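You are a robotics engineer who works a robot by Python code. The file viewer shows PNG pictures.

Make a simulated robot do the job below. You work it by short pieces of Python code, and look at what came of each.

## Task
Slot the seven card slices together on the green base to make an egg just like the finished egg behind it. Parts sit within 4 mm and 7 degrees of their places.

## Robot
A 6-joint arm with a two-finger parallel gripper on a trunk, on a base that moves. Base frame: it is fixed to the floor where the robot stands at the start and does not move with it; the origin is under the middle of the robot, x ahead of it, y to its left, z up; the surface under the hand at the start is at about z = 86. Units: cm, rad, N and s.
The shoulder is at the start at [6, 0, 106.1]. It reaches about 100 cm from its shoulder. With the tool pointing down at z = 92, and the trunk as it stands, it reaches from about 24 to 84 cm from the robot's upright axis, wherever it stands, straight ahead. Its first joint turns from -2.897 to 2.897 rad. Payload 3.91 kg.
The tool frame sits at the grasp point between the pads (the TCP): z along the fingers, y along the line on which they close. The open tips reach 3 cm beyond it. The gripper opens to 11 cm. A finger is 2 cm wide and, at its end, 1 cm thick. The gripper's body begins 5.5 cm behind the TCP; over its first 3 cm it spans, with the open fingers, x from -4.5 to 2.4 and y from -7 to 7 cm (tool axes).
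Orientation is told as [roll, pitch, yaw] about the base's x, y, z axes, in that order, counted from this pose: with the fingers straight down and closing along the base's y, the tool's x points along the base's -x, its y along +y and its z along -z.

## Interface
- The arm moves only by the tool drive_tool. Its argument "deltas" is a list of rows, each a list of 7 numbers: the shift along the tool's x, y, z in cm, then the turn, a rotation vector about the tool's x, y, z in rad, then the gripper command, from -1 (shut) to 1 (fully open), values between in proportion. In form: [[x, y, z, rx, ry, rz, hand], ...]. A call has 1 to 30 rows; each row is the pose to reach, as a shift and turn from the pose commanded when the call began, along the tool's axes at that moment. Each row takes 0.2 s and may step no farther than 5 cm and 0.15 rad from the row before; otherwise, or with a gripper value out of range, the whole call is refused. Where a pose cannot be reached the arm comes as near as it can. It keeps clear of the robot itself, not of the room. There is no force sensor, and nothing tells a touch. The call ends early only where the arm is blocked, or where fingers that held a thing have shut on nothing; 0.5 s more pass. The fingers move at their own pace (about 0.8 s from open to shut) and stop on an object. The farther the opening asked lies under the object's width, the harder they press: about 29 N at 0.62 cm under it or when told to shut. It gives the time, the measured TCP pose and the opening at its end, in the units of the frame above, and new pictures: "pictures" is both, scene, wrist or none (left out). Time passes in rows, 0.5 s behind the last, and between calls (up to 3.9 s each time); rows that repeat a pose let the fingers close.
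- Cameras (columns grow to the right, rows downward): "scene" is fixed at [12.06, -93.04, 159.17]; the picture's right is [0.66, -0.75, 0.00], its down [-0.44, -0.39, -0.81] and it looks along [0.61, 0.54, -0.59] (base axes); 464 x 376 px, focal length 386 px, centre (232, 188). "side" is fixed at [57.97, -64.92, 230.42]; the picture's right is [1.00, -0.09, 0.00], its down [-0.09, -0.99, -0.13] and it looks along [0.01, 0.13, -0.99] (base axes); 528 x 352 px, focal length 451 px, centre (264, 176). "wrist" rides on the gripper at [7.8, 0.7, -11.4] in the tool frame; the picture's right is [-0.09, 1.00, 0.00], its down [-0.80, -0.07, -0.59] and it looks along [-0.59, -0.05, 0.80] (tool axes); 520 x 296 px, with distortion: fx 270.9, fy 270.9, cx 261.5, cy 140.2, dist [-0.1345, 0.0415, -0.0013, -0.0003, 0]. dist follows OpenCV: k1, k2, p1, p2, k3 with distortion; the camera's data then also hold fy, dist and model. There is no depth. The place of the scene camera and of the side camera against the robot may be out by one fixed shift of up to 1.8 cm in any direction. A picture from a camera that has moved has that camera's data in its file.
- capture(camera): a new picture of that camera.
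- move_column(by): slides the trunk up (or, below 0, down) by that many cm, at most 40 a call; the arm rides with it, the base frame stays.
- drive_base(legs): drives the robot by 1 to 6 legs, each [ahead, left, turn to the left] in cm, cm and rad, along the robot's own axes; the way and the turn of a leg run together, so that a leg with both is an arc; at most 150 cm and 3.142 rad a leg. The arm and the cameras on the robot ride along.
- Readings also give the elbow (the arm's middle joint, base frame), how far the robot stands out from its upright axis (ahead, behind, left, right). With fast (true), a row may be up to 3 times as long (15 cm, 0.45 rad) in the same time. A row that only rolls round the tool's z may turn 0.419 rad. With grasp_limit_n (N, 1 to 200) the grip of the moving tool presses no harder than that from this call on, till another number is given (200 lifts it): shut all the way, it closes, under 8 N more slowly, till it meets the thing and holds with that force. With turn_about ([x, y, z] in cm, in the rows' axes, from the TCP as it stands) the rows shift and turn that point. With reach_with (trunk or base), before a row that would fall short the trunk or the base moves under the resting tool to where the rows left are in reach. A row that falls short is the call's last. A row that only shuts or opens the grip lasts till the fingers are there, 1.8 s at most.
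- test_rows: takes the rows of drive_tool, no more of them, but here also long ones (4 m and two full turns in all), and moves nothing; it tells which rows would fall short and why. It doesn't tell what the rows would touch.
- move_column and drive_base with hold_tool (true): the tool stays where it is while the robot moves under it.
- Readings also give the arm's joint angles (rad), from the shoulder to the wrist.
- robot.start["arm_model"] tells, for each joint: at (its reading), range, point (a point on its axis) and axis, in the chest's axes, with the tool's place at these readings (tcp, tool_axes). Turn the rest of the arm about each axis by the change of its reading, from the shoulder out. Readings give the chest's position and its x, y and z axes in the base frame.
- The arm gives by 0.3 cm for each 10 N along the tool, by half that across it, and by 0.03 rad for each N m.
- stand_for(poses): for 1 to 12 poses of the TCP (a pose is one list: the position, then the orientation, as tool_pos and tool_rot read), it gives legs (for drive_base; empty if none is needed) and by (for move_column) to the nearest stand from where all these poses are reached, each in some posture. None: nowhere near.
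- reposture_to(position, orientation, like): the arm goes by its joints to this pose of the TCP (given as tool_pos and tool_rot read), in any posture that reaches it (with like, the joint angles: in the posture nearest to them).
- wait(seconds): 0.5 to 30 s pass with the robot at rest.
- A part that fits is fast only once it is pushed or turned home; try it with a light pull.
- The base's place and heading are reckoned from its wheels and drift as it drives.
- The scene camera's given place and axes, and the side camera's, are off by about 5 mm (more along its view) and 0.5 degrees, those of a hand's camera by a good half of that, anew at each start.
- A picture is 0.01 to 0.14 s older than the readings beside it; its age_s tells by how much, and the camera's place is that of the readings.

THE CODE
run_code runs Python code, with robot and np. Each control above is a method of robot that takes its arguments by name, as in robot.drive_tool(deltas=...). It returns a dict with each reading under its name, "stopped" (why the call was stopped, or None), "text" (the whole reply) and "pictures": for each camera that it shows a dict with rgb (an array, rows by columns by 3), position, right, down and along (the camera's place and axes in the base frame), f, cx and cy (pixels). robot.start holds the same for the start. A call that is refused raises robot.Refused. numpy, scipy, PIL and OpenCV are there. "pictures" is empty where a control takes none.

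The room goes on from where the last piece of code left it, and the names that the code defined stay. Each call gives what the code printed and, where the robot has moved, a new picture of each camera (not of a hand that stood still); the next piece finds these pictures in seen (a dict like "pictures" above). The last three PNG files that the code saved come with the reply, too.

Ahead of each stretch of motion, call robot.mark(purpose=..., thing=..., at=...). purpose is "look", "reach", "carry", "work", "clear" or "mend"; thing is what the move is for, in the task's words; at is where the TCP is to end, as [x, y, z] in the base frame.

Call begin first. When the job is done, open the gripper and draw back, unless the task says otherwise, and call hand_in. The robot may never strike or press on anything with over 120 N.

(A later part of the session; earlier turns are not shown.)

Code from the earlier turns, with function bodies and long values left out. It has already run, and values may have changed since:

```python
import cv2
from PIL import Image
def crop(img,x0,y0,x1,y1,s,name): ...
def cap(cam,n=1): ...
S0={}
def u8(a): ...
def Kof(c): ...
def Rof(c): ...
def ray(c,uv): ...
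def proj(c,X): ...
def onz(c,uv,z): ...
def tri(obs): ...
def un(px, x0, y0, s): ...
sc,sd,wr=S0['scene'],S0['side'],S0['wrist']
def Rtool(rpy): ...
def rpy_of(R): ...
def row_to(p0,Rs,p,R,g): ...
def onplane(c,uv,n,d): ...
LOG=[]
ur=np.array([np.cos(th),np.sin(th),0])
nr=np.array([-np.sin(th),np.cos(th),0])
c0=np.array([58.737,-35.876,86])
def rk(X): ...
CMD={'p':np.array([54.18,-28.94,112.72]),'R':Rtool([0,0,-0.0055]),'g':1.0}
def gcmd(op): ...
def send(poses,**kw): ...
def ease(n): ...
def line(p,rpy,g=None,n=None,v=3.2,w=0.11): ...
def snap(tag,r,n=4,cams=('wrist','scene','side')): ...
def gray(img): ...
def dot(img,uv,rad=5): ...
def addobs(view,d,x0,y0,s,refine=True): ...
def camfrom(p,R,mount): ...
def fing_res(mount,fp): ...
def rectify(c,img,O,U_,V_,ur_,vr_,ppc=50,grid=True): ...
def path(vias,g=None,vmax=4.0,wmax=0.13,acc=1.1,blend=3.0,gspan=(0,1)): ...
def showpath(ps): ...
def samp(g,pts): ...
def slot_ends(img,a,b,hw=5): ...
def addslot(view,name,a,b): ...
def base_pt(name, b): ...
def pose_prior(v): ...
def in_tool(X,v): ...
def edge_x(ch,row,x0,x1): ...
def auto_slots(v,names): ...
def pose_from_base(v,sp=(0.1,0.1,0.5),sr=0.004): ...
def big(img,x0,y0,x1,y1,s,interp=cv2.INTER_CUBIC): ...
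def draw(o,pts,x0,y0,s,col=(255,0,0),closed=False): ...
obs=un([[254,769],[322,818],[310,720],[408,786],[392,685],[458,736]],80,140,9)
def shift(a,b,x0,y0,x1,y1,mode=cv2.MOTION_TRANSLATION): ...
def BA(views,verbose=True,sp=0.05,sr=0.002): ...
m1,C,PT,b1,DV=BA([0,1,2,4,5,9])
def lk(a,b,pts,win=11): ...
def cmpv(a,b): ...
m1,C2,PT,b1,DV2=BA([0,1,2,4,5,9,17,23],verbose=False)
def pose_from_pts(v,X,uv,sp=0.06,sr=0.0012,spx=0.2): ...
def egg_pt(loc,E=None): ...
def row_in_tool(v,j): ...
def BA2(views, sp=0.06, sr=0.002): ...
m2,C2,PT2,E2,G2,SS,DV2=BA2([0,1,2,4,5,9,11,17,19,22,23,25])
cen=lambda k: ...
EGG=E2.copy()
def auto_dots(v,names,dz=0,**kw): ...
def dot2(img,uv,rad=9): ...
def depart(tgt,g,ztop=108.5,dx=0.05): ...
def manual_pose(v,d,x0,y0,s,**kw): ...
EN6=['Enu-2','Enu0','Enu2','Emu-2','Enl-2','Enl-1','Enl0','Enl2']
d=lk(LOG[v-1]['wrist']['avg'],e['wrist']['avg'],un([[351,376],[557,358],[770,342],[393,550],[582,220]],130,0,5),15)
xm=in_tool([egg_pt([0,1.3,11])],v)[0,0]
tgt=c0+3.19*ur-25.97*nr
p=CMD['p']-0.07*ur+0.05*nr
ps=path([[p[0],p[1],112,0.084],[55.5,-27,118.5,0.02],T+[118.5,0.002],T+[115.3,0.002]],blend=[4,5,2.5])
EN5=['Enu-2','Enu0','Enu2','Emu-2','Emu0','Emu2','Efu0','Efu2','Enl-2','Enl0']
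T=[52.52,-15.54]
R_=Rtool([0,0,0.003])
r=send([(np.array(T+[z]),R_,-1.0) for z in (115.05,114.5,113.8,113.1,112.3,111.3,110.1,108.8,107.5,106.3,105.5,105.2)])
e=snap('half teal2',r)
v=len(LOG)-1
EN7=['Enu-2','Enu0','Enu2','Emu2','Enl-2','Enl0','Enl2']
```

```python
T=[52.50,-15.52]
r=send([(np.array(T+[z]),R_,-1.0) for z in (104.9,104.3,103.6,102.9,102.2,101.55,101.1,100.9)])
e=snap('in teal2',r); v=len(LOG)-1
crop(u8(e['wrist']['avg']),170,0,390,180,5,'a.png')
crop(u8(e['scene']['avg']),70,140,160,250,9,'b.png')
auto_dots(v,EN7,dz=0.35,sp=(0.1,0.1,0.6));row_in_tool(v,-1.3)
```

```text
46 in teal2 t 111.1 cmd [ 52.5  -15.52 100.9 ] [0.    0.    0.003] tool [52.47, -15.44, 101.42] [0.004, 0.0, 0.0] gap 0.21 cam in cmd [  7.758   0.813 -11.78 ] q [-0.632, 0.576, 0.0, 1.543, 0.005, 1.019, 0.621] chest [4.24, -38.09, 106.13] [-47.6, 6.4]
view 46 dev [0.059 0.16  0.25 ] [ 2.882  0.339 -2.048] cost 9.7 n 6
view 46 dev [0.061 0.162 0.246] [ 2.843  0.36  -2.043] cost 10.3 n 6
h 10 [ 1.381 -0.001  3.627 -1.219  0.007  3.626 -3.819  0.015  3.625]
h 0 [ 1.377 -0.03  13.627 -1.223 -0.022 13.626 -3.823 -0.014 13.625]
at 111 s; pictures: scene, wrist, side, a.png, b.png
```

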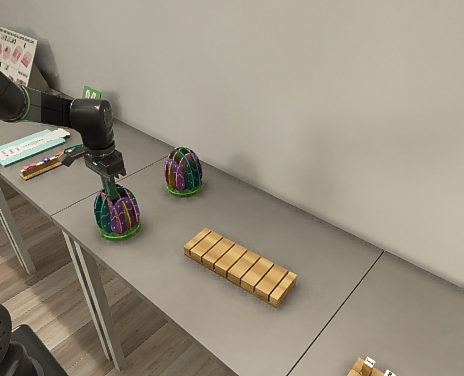

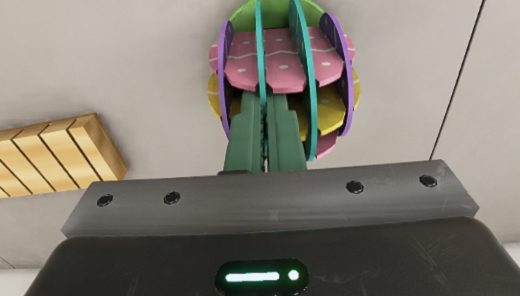

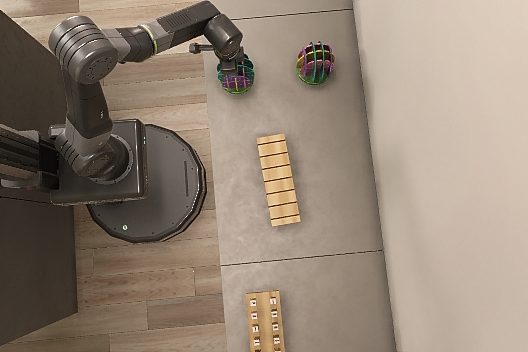

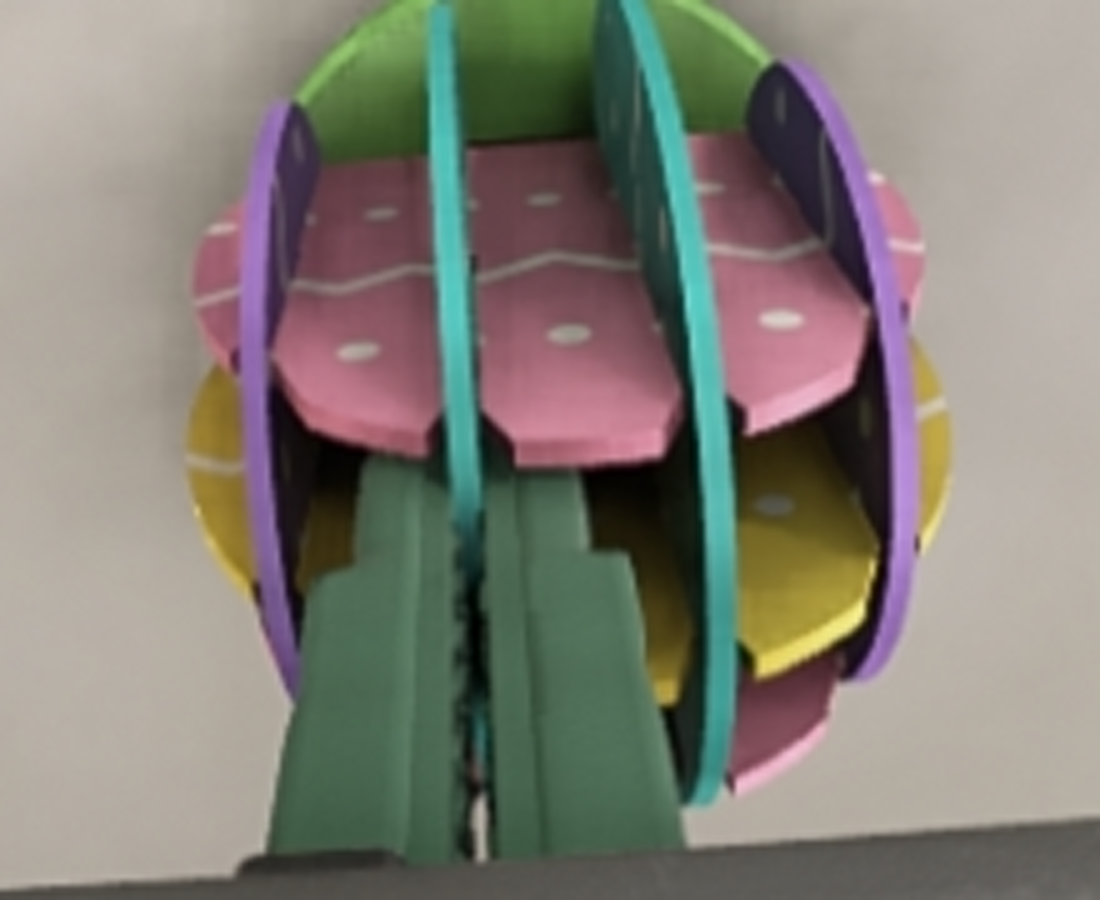

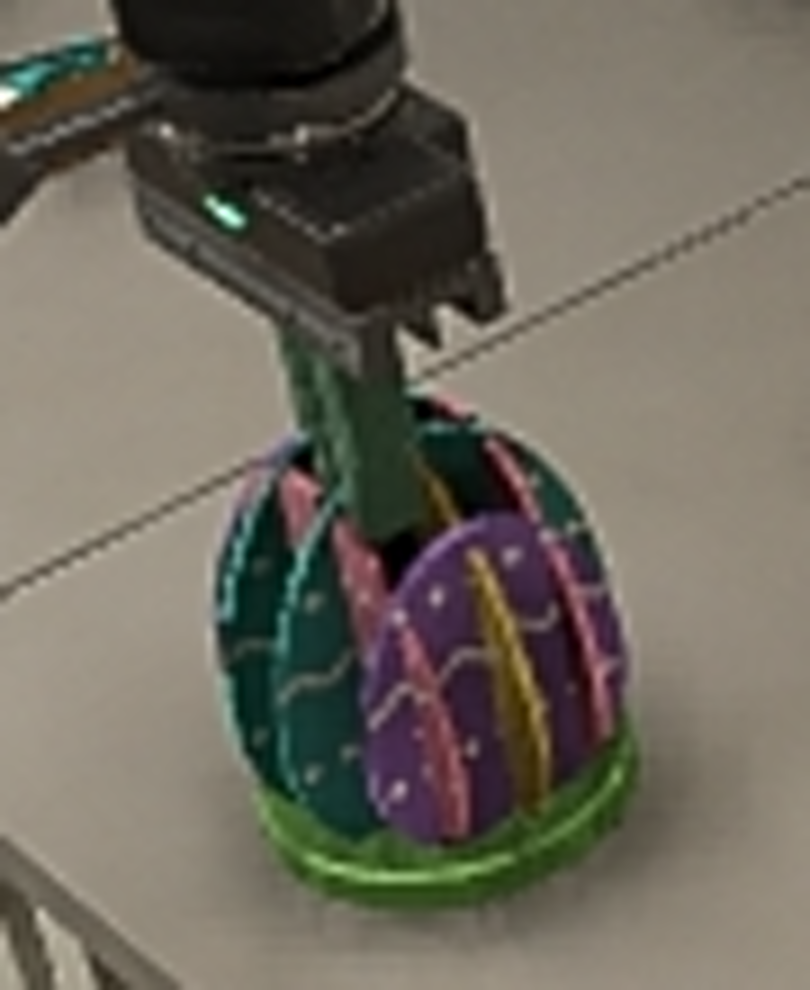

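```python
robot.mark(purpose="work",thing="second teal slice, light pull",at=[52.48,-15.52,101.35])
r=send(line([52.48,-15.52,101.35],[0,0,0.003],n=3))
e=snap('pull teal2',r); v=len(LOG)-1
d=lk(LOG[v-1]['wrist']['avg'],e['wrist']['avg'],un([[358,351],[569,334],[781,319],[774,505],[544,199]],170,0,5),15);print(d.T)
assert np.abs(d).max()<2.5
robot.mark(purpose="clear",thing="finished egg",at=[45.0,-15.0,114.0])
r=send([(CMD['p'],CMD['R'],gcmd(1.3))])
e=snap('released teal2',r); v=len(LOG)-1
auto_dots(v,EN7,sp=(0.1,0.1,0.1));row_in_tool(v,-1.3)
crop(u8(e['wrist']['avg']),170,0,390,180,5,'c.png')
xm=in_tool([egg_pt([0,-1.3,11])],v)[0,0]
assert abs(xm+1.3)<0.15
p=CMD['p'].copy();dx=float(-(xm+1.3))
ps=path([[p[0],p[1],111,0.003],[45,-15,114,0.003]],g=1.0,blend=[2.5],gspan=(0.42,0.95),acc=0.8)
ps=[(q+[dx*(1 if i<5 else 0),0,0],R,g) for i,(q,R,g) in enumerate(ps)]
r=send(ps)
e=snap('final',r); v=len(LOG)-1
crop(u8(e['wrist']['avg']),200,30,350,170,7,'a.png')
A=big(e['scene']['avg'],85,135,215,250,7);B=big(e['side']['avg'],210,25,340,140,7)
Image.fromarray(np.hstack([A,B])).save('b.png')
```

```text
47 pull teal2 t 112.0 cmd [ 52.48 -15.52 101.35] [0.    0.    0.003] tool [52.4, -15.55, 101.32] [0.004, 0.0, 0.0] gap 0.21 cam in cmd [  7.698   0.673 -11.29 ] q [-0.632, 0.571, 0.0, 1.548, 0.005, 1.018, 0.621] chest [4.29, -38.05, 106.1] [-47.6, 6.4]
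[[ 0.384 -0.513  0.396 -0.655 -0.911]
 [-0.92  -0.358 -0.662 -0.011  0.734]]
48 released teal2 t 112.7 cmd [ 52.48 -15.52 101.35] [0.    0.    0.003] tool [52.41, -15.58, 101.36] [0.004, 0.002, 0.0] gap 1.27 cam in cmd [  7.678   0.653 -11.34 ] q [-0.632, 0.571, 0.0, 1.546, 0.005, 1.021, 0.621] chest [4.29, -38.06, 106.11] [-47.6, 6.4]
view 48 dev [ 0.036  0.005 -0.136] [ 4.325  2.204 -2.088] cost 10.5 n 6
view 48 dev [ 0.036  0.005 -0.136] [ 4.325  2.204 -2.088] cost 10.5 n 6
h 10 [ 1.329  0.15   3.698 -1.271  0.158  3.693 -3.871  0.166  3.687]
h 0 [ 1.307  0.106 13.698 -1.293  0.115 13.693 -3.893  0.123 13.687]
49 final t 115.0 cmd [ 45. -15. 114.] [0.    0.    0.003] tool [44.92, -15.1, 113.95] [-0.002, 0.002, 0.0] gap 11.01 cam in cmd [  7.658   0.703 -11.36 ] q [-0.75, 0.293, 0.0, 1.541, 0.0, 1.311, 0.744] chest [4.23, -38.08, 106.11] [-47.6, 6.4]
at 115 s; pictures: scene, wrist, side, c.png, a.png, b.png
```

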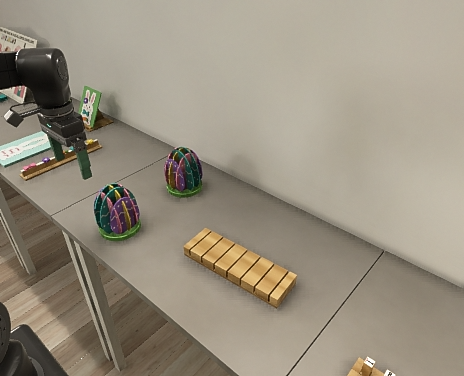

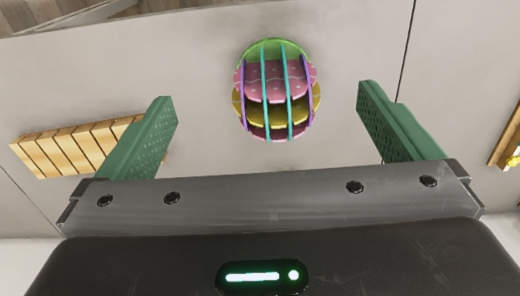

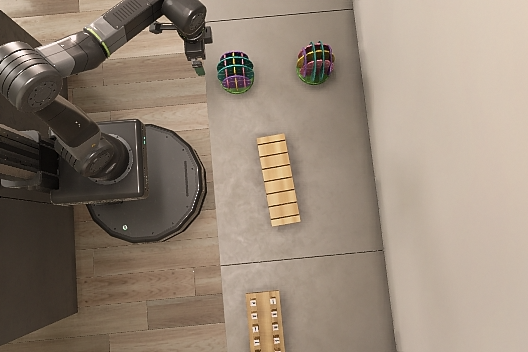

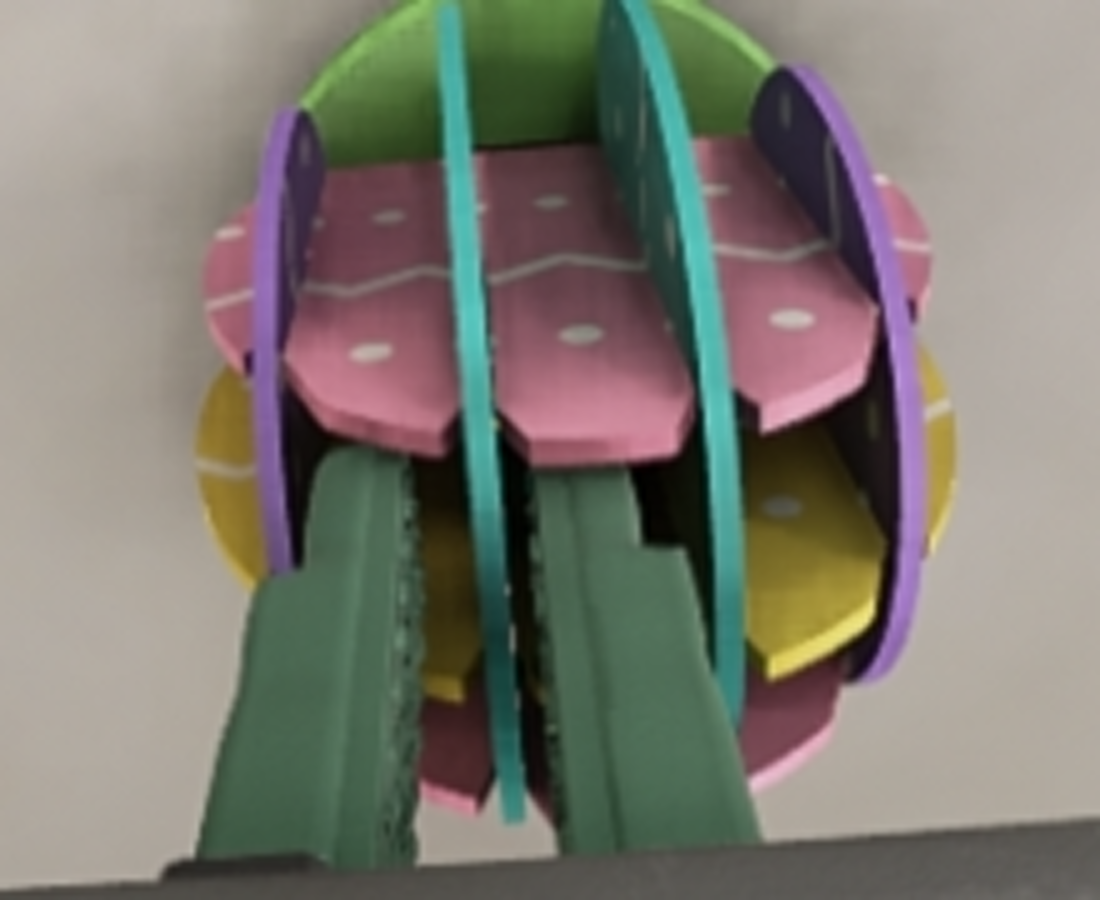

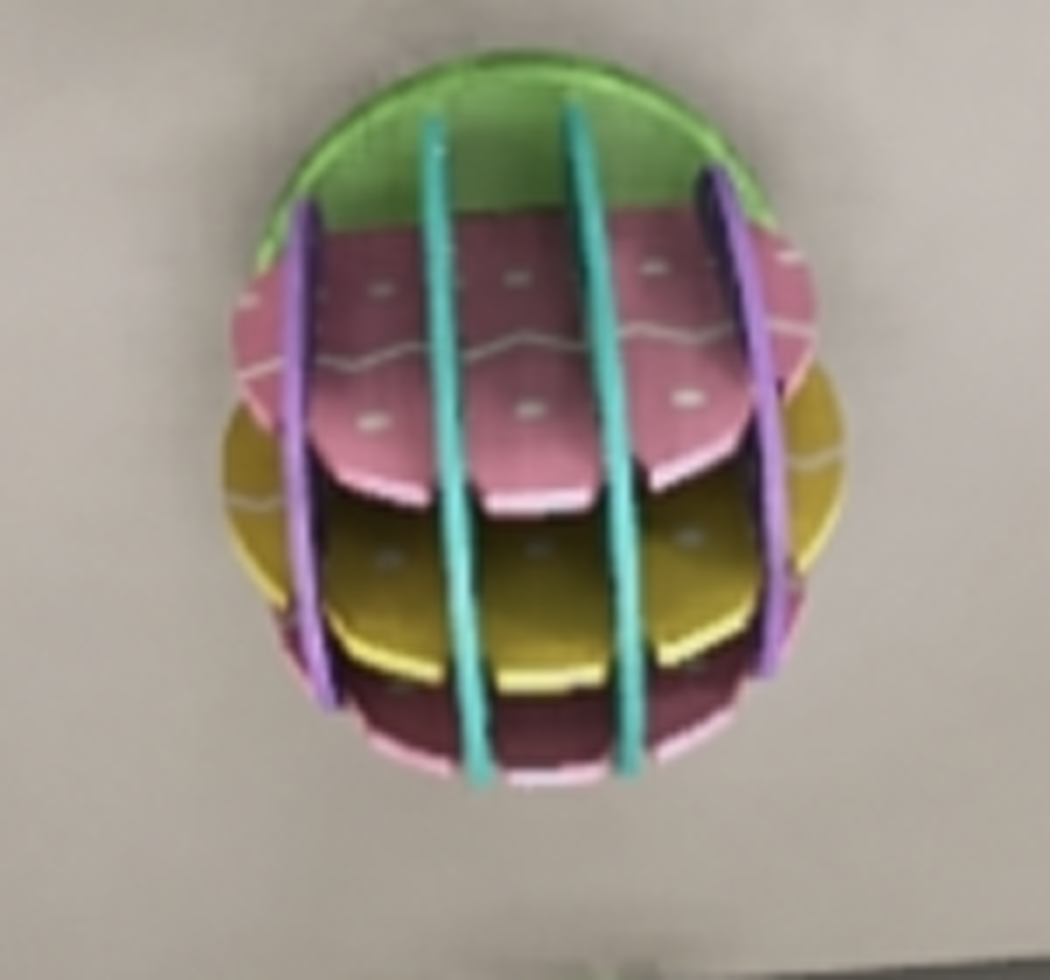

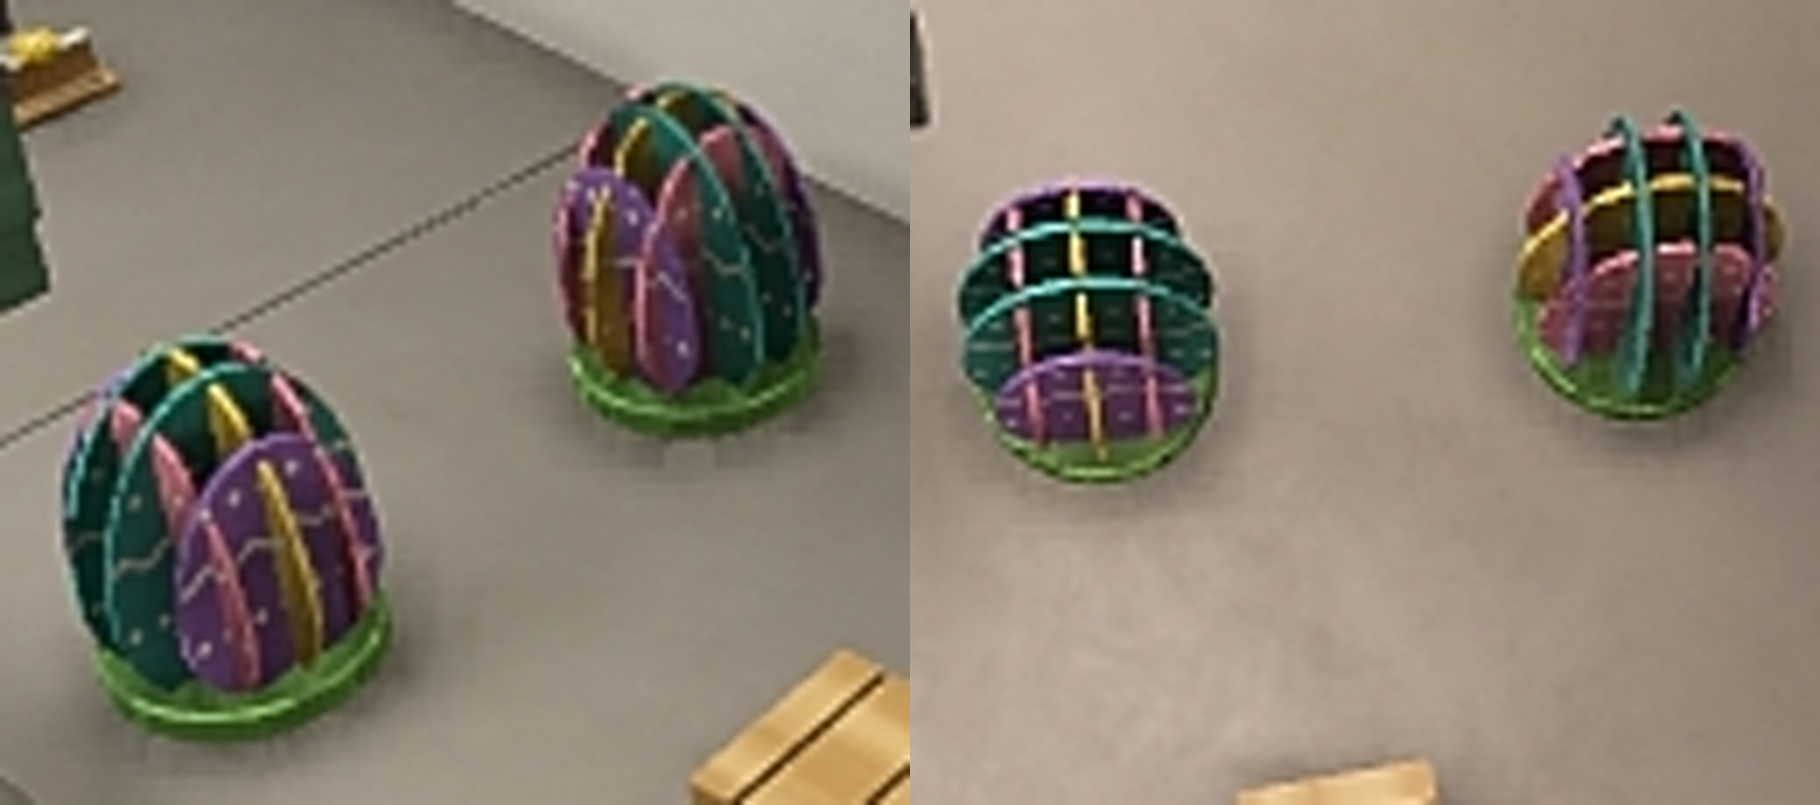

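```python
v=len(LOG)-1
names=['Enu-2','Enu0','Enu2','Emu-2','Emu0','Emu2','Enl-2','Enl0','Enl2']
auto_dots(v,names,sp=0.1)
X=np.array([PT[k] for k in names]);q=proj(C[v],X);print('upright dot residuals px (1px~1mm)',(np.array([dot2(LOG[v]['wrist']['avg'],a) for a in q])-q).T)
sf,_=cap('scene',4)
Xs=np.array([base_pt(k,np.r_[EGG,2.604,G2[3],G2[4]]) for k in ['Sn+','Sn-','Sm+','Sm-','Sf+','Sf-']])
off=(obs-proj(sc,Xs)).mean(0);sc3=dict(sc);sc3['cx']+=off[0];sc3['cy']+=off[1]
o=big(sf['avg'],88,178,148,245,15)
L=[[u,-3.9-.16,G2[2]] for u in(-3.9,-1.3,1.3)]+[[u,-3.9-.16,G2[2]+G2[1]] for u in(-1.3,1.3)]+[[-5.2,j-.16,G2[2]] for j in(-1.3,1.3)]+[[-3.9,j-.16,G2[2]+G2[1]] for j in(-1.3,1.3)]
q=proj(sc3,egg_pt(np.array(L)))
for a in q: cv2.circle(o,tuple(np.round((a-[88,178]+.5)*15-.5).astype(int).tolist()),12,(255,255,0),1)
Image.fromarray(o).save('a.png')
o=big(LOG[v]['wrist']['avg'],220,30,330,150,8)
for j in(-3.9,-1.3,1.3,3.9):
    prof=[(-4.65,4),(-4.3,6.3),(-3,9.1),(-1.5,10.45),(0,10.85),(1.5,10.45),(3,9.1)] if abs(j)>2 else [(-5.85,4),(-5.6,6.5),(-4.6,9.1),(-3,11.6),(0,12.9),(3,11.6)]
    draw(o,proj(C[v],egg_pt(np.array([[u,j,h] for u,h in prof]))),220,30,8,(0,0,0))
for i,h in((-1,12.1),(0,13.15),(1,12.1)): draw(o,proj(C[v],egg_pt(np.array([[i*2.6,-.8,h],[i*2.6,.8,h]]))),220,30,8,(0,0,0))
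Image.fromarray(o).save('b.png')
for nm_,box in (('rack end',(262,292,298,312)),('model egg',(160,143,206,200)),('bunny',(76,85,110,120))):
    print(nm_,shift(S0['scene']['avg'],sf['avg'],*box))
print('base rim',shift(LOG[9]['scene']['avg'],sf['avg'],100,235,136,246))
```

```text
view 49 dev [-0.006  0.036 -0.078] [-0.546  1.071 -1.699] cost 3.7 n 7
view 49 dev [-0.006  0.036 -0.078] [-0.546  1.071 -1.699] cost 3.7 n 7
upright dot residuals px (1px~1mm) [[-1.483 -0.298  0.135  0.058 -0.05   0.104  0.035 -0.043 -6.905]
 [ 5.682 -0.026 -0.171  0.098  0.24  -0.082 -0.007  0.     0.459]]
rack end (array([-0.47,  0.85], dtype=float32), 0.605)
model egg (array([-0.02,  0.01], dtype=float32), 0.991)
bunny (array([ 0.05, -0.04], dtype=float32), 0.925)
base rim (array([-0.33,  0.35], dtype=float32), 0.7)
at 115 s; pictures: a.png, b.png
```

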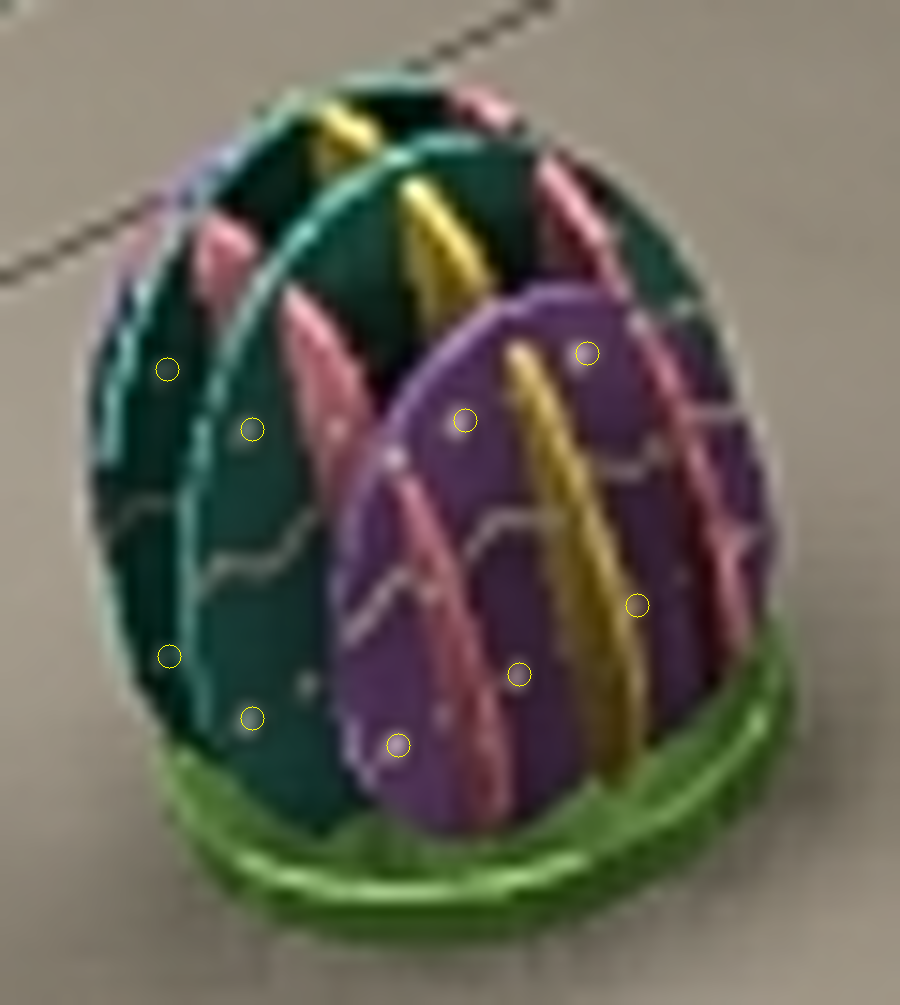

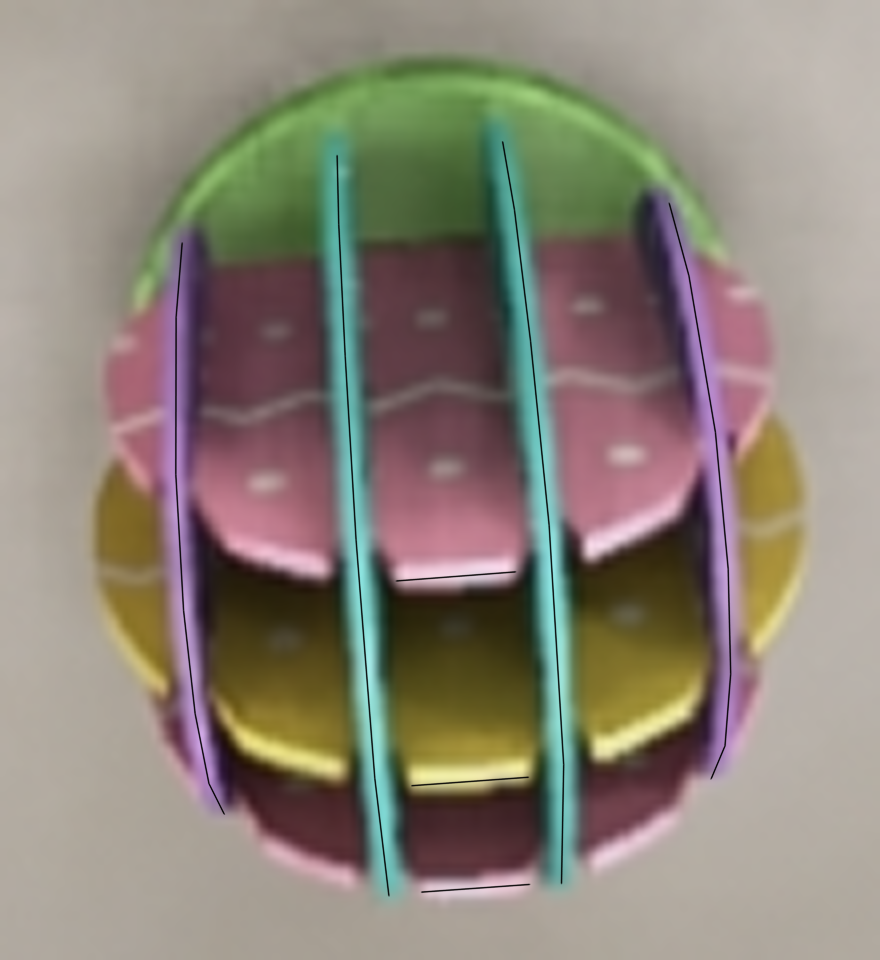

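Request:
hand_in()

```text
Handed in.
```

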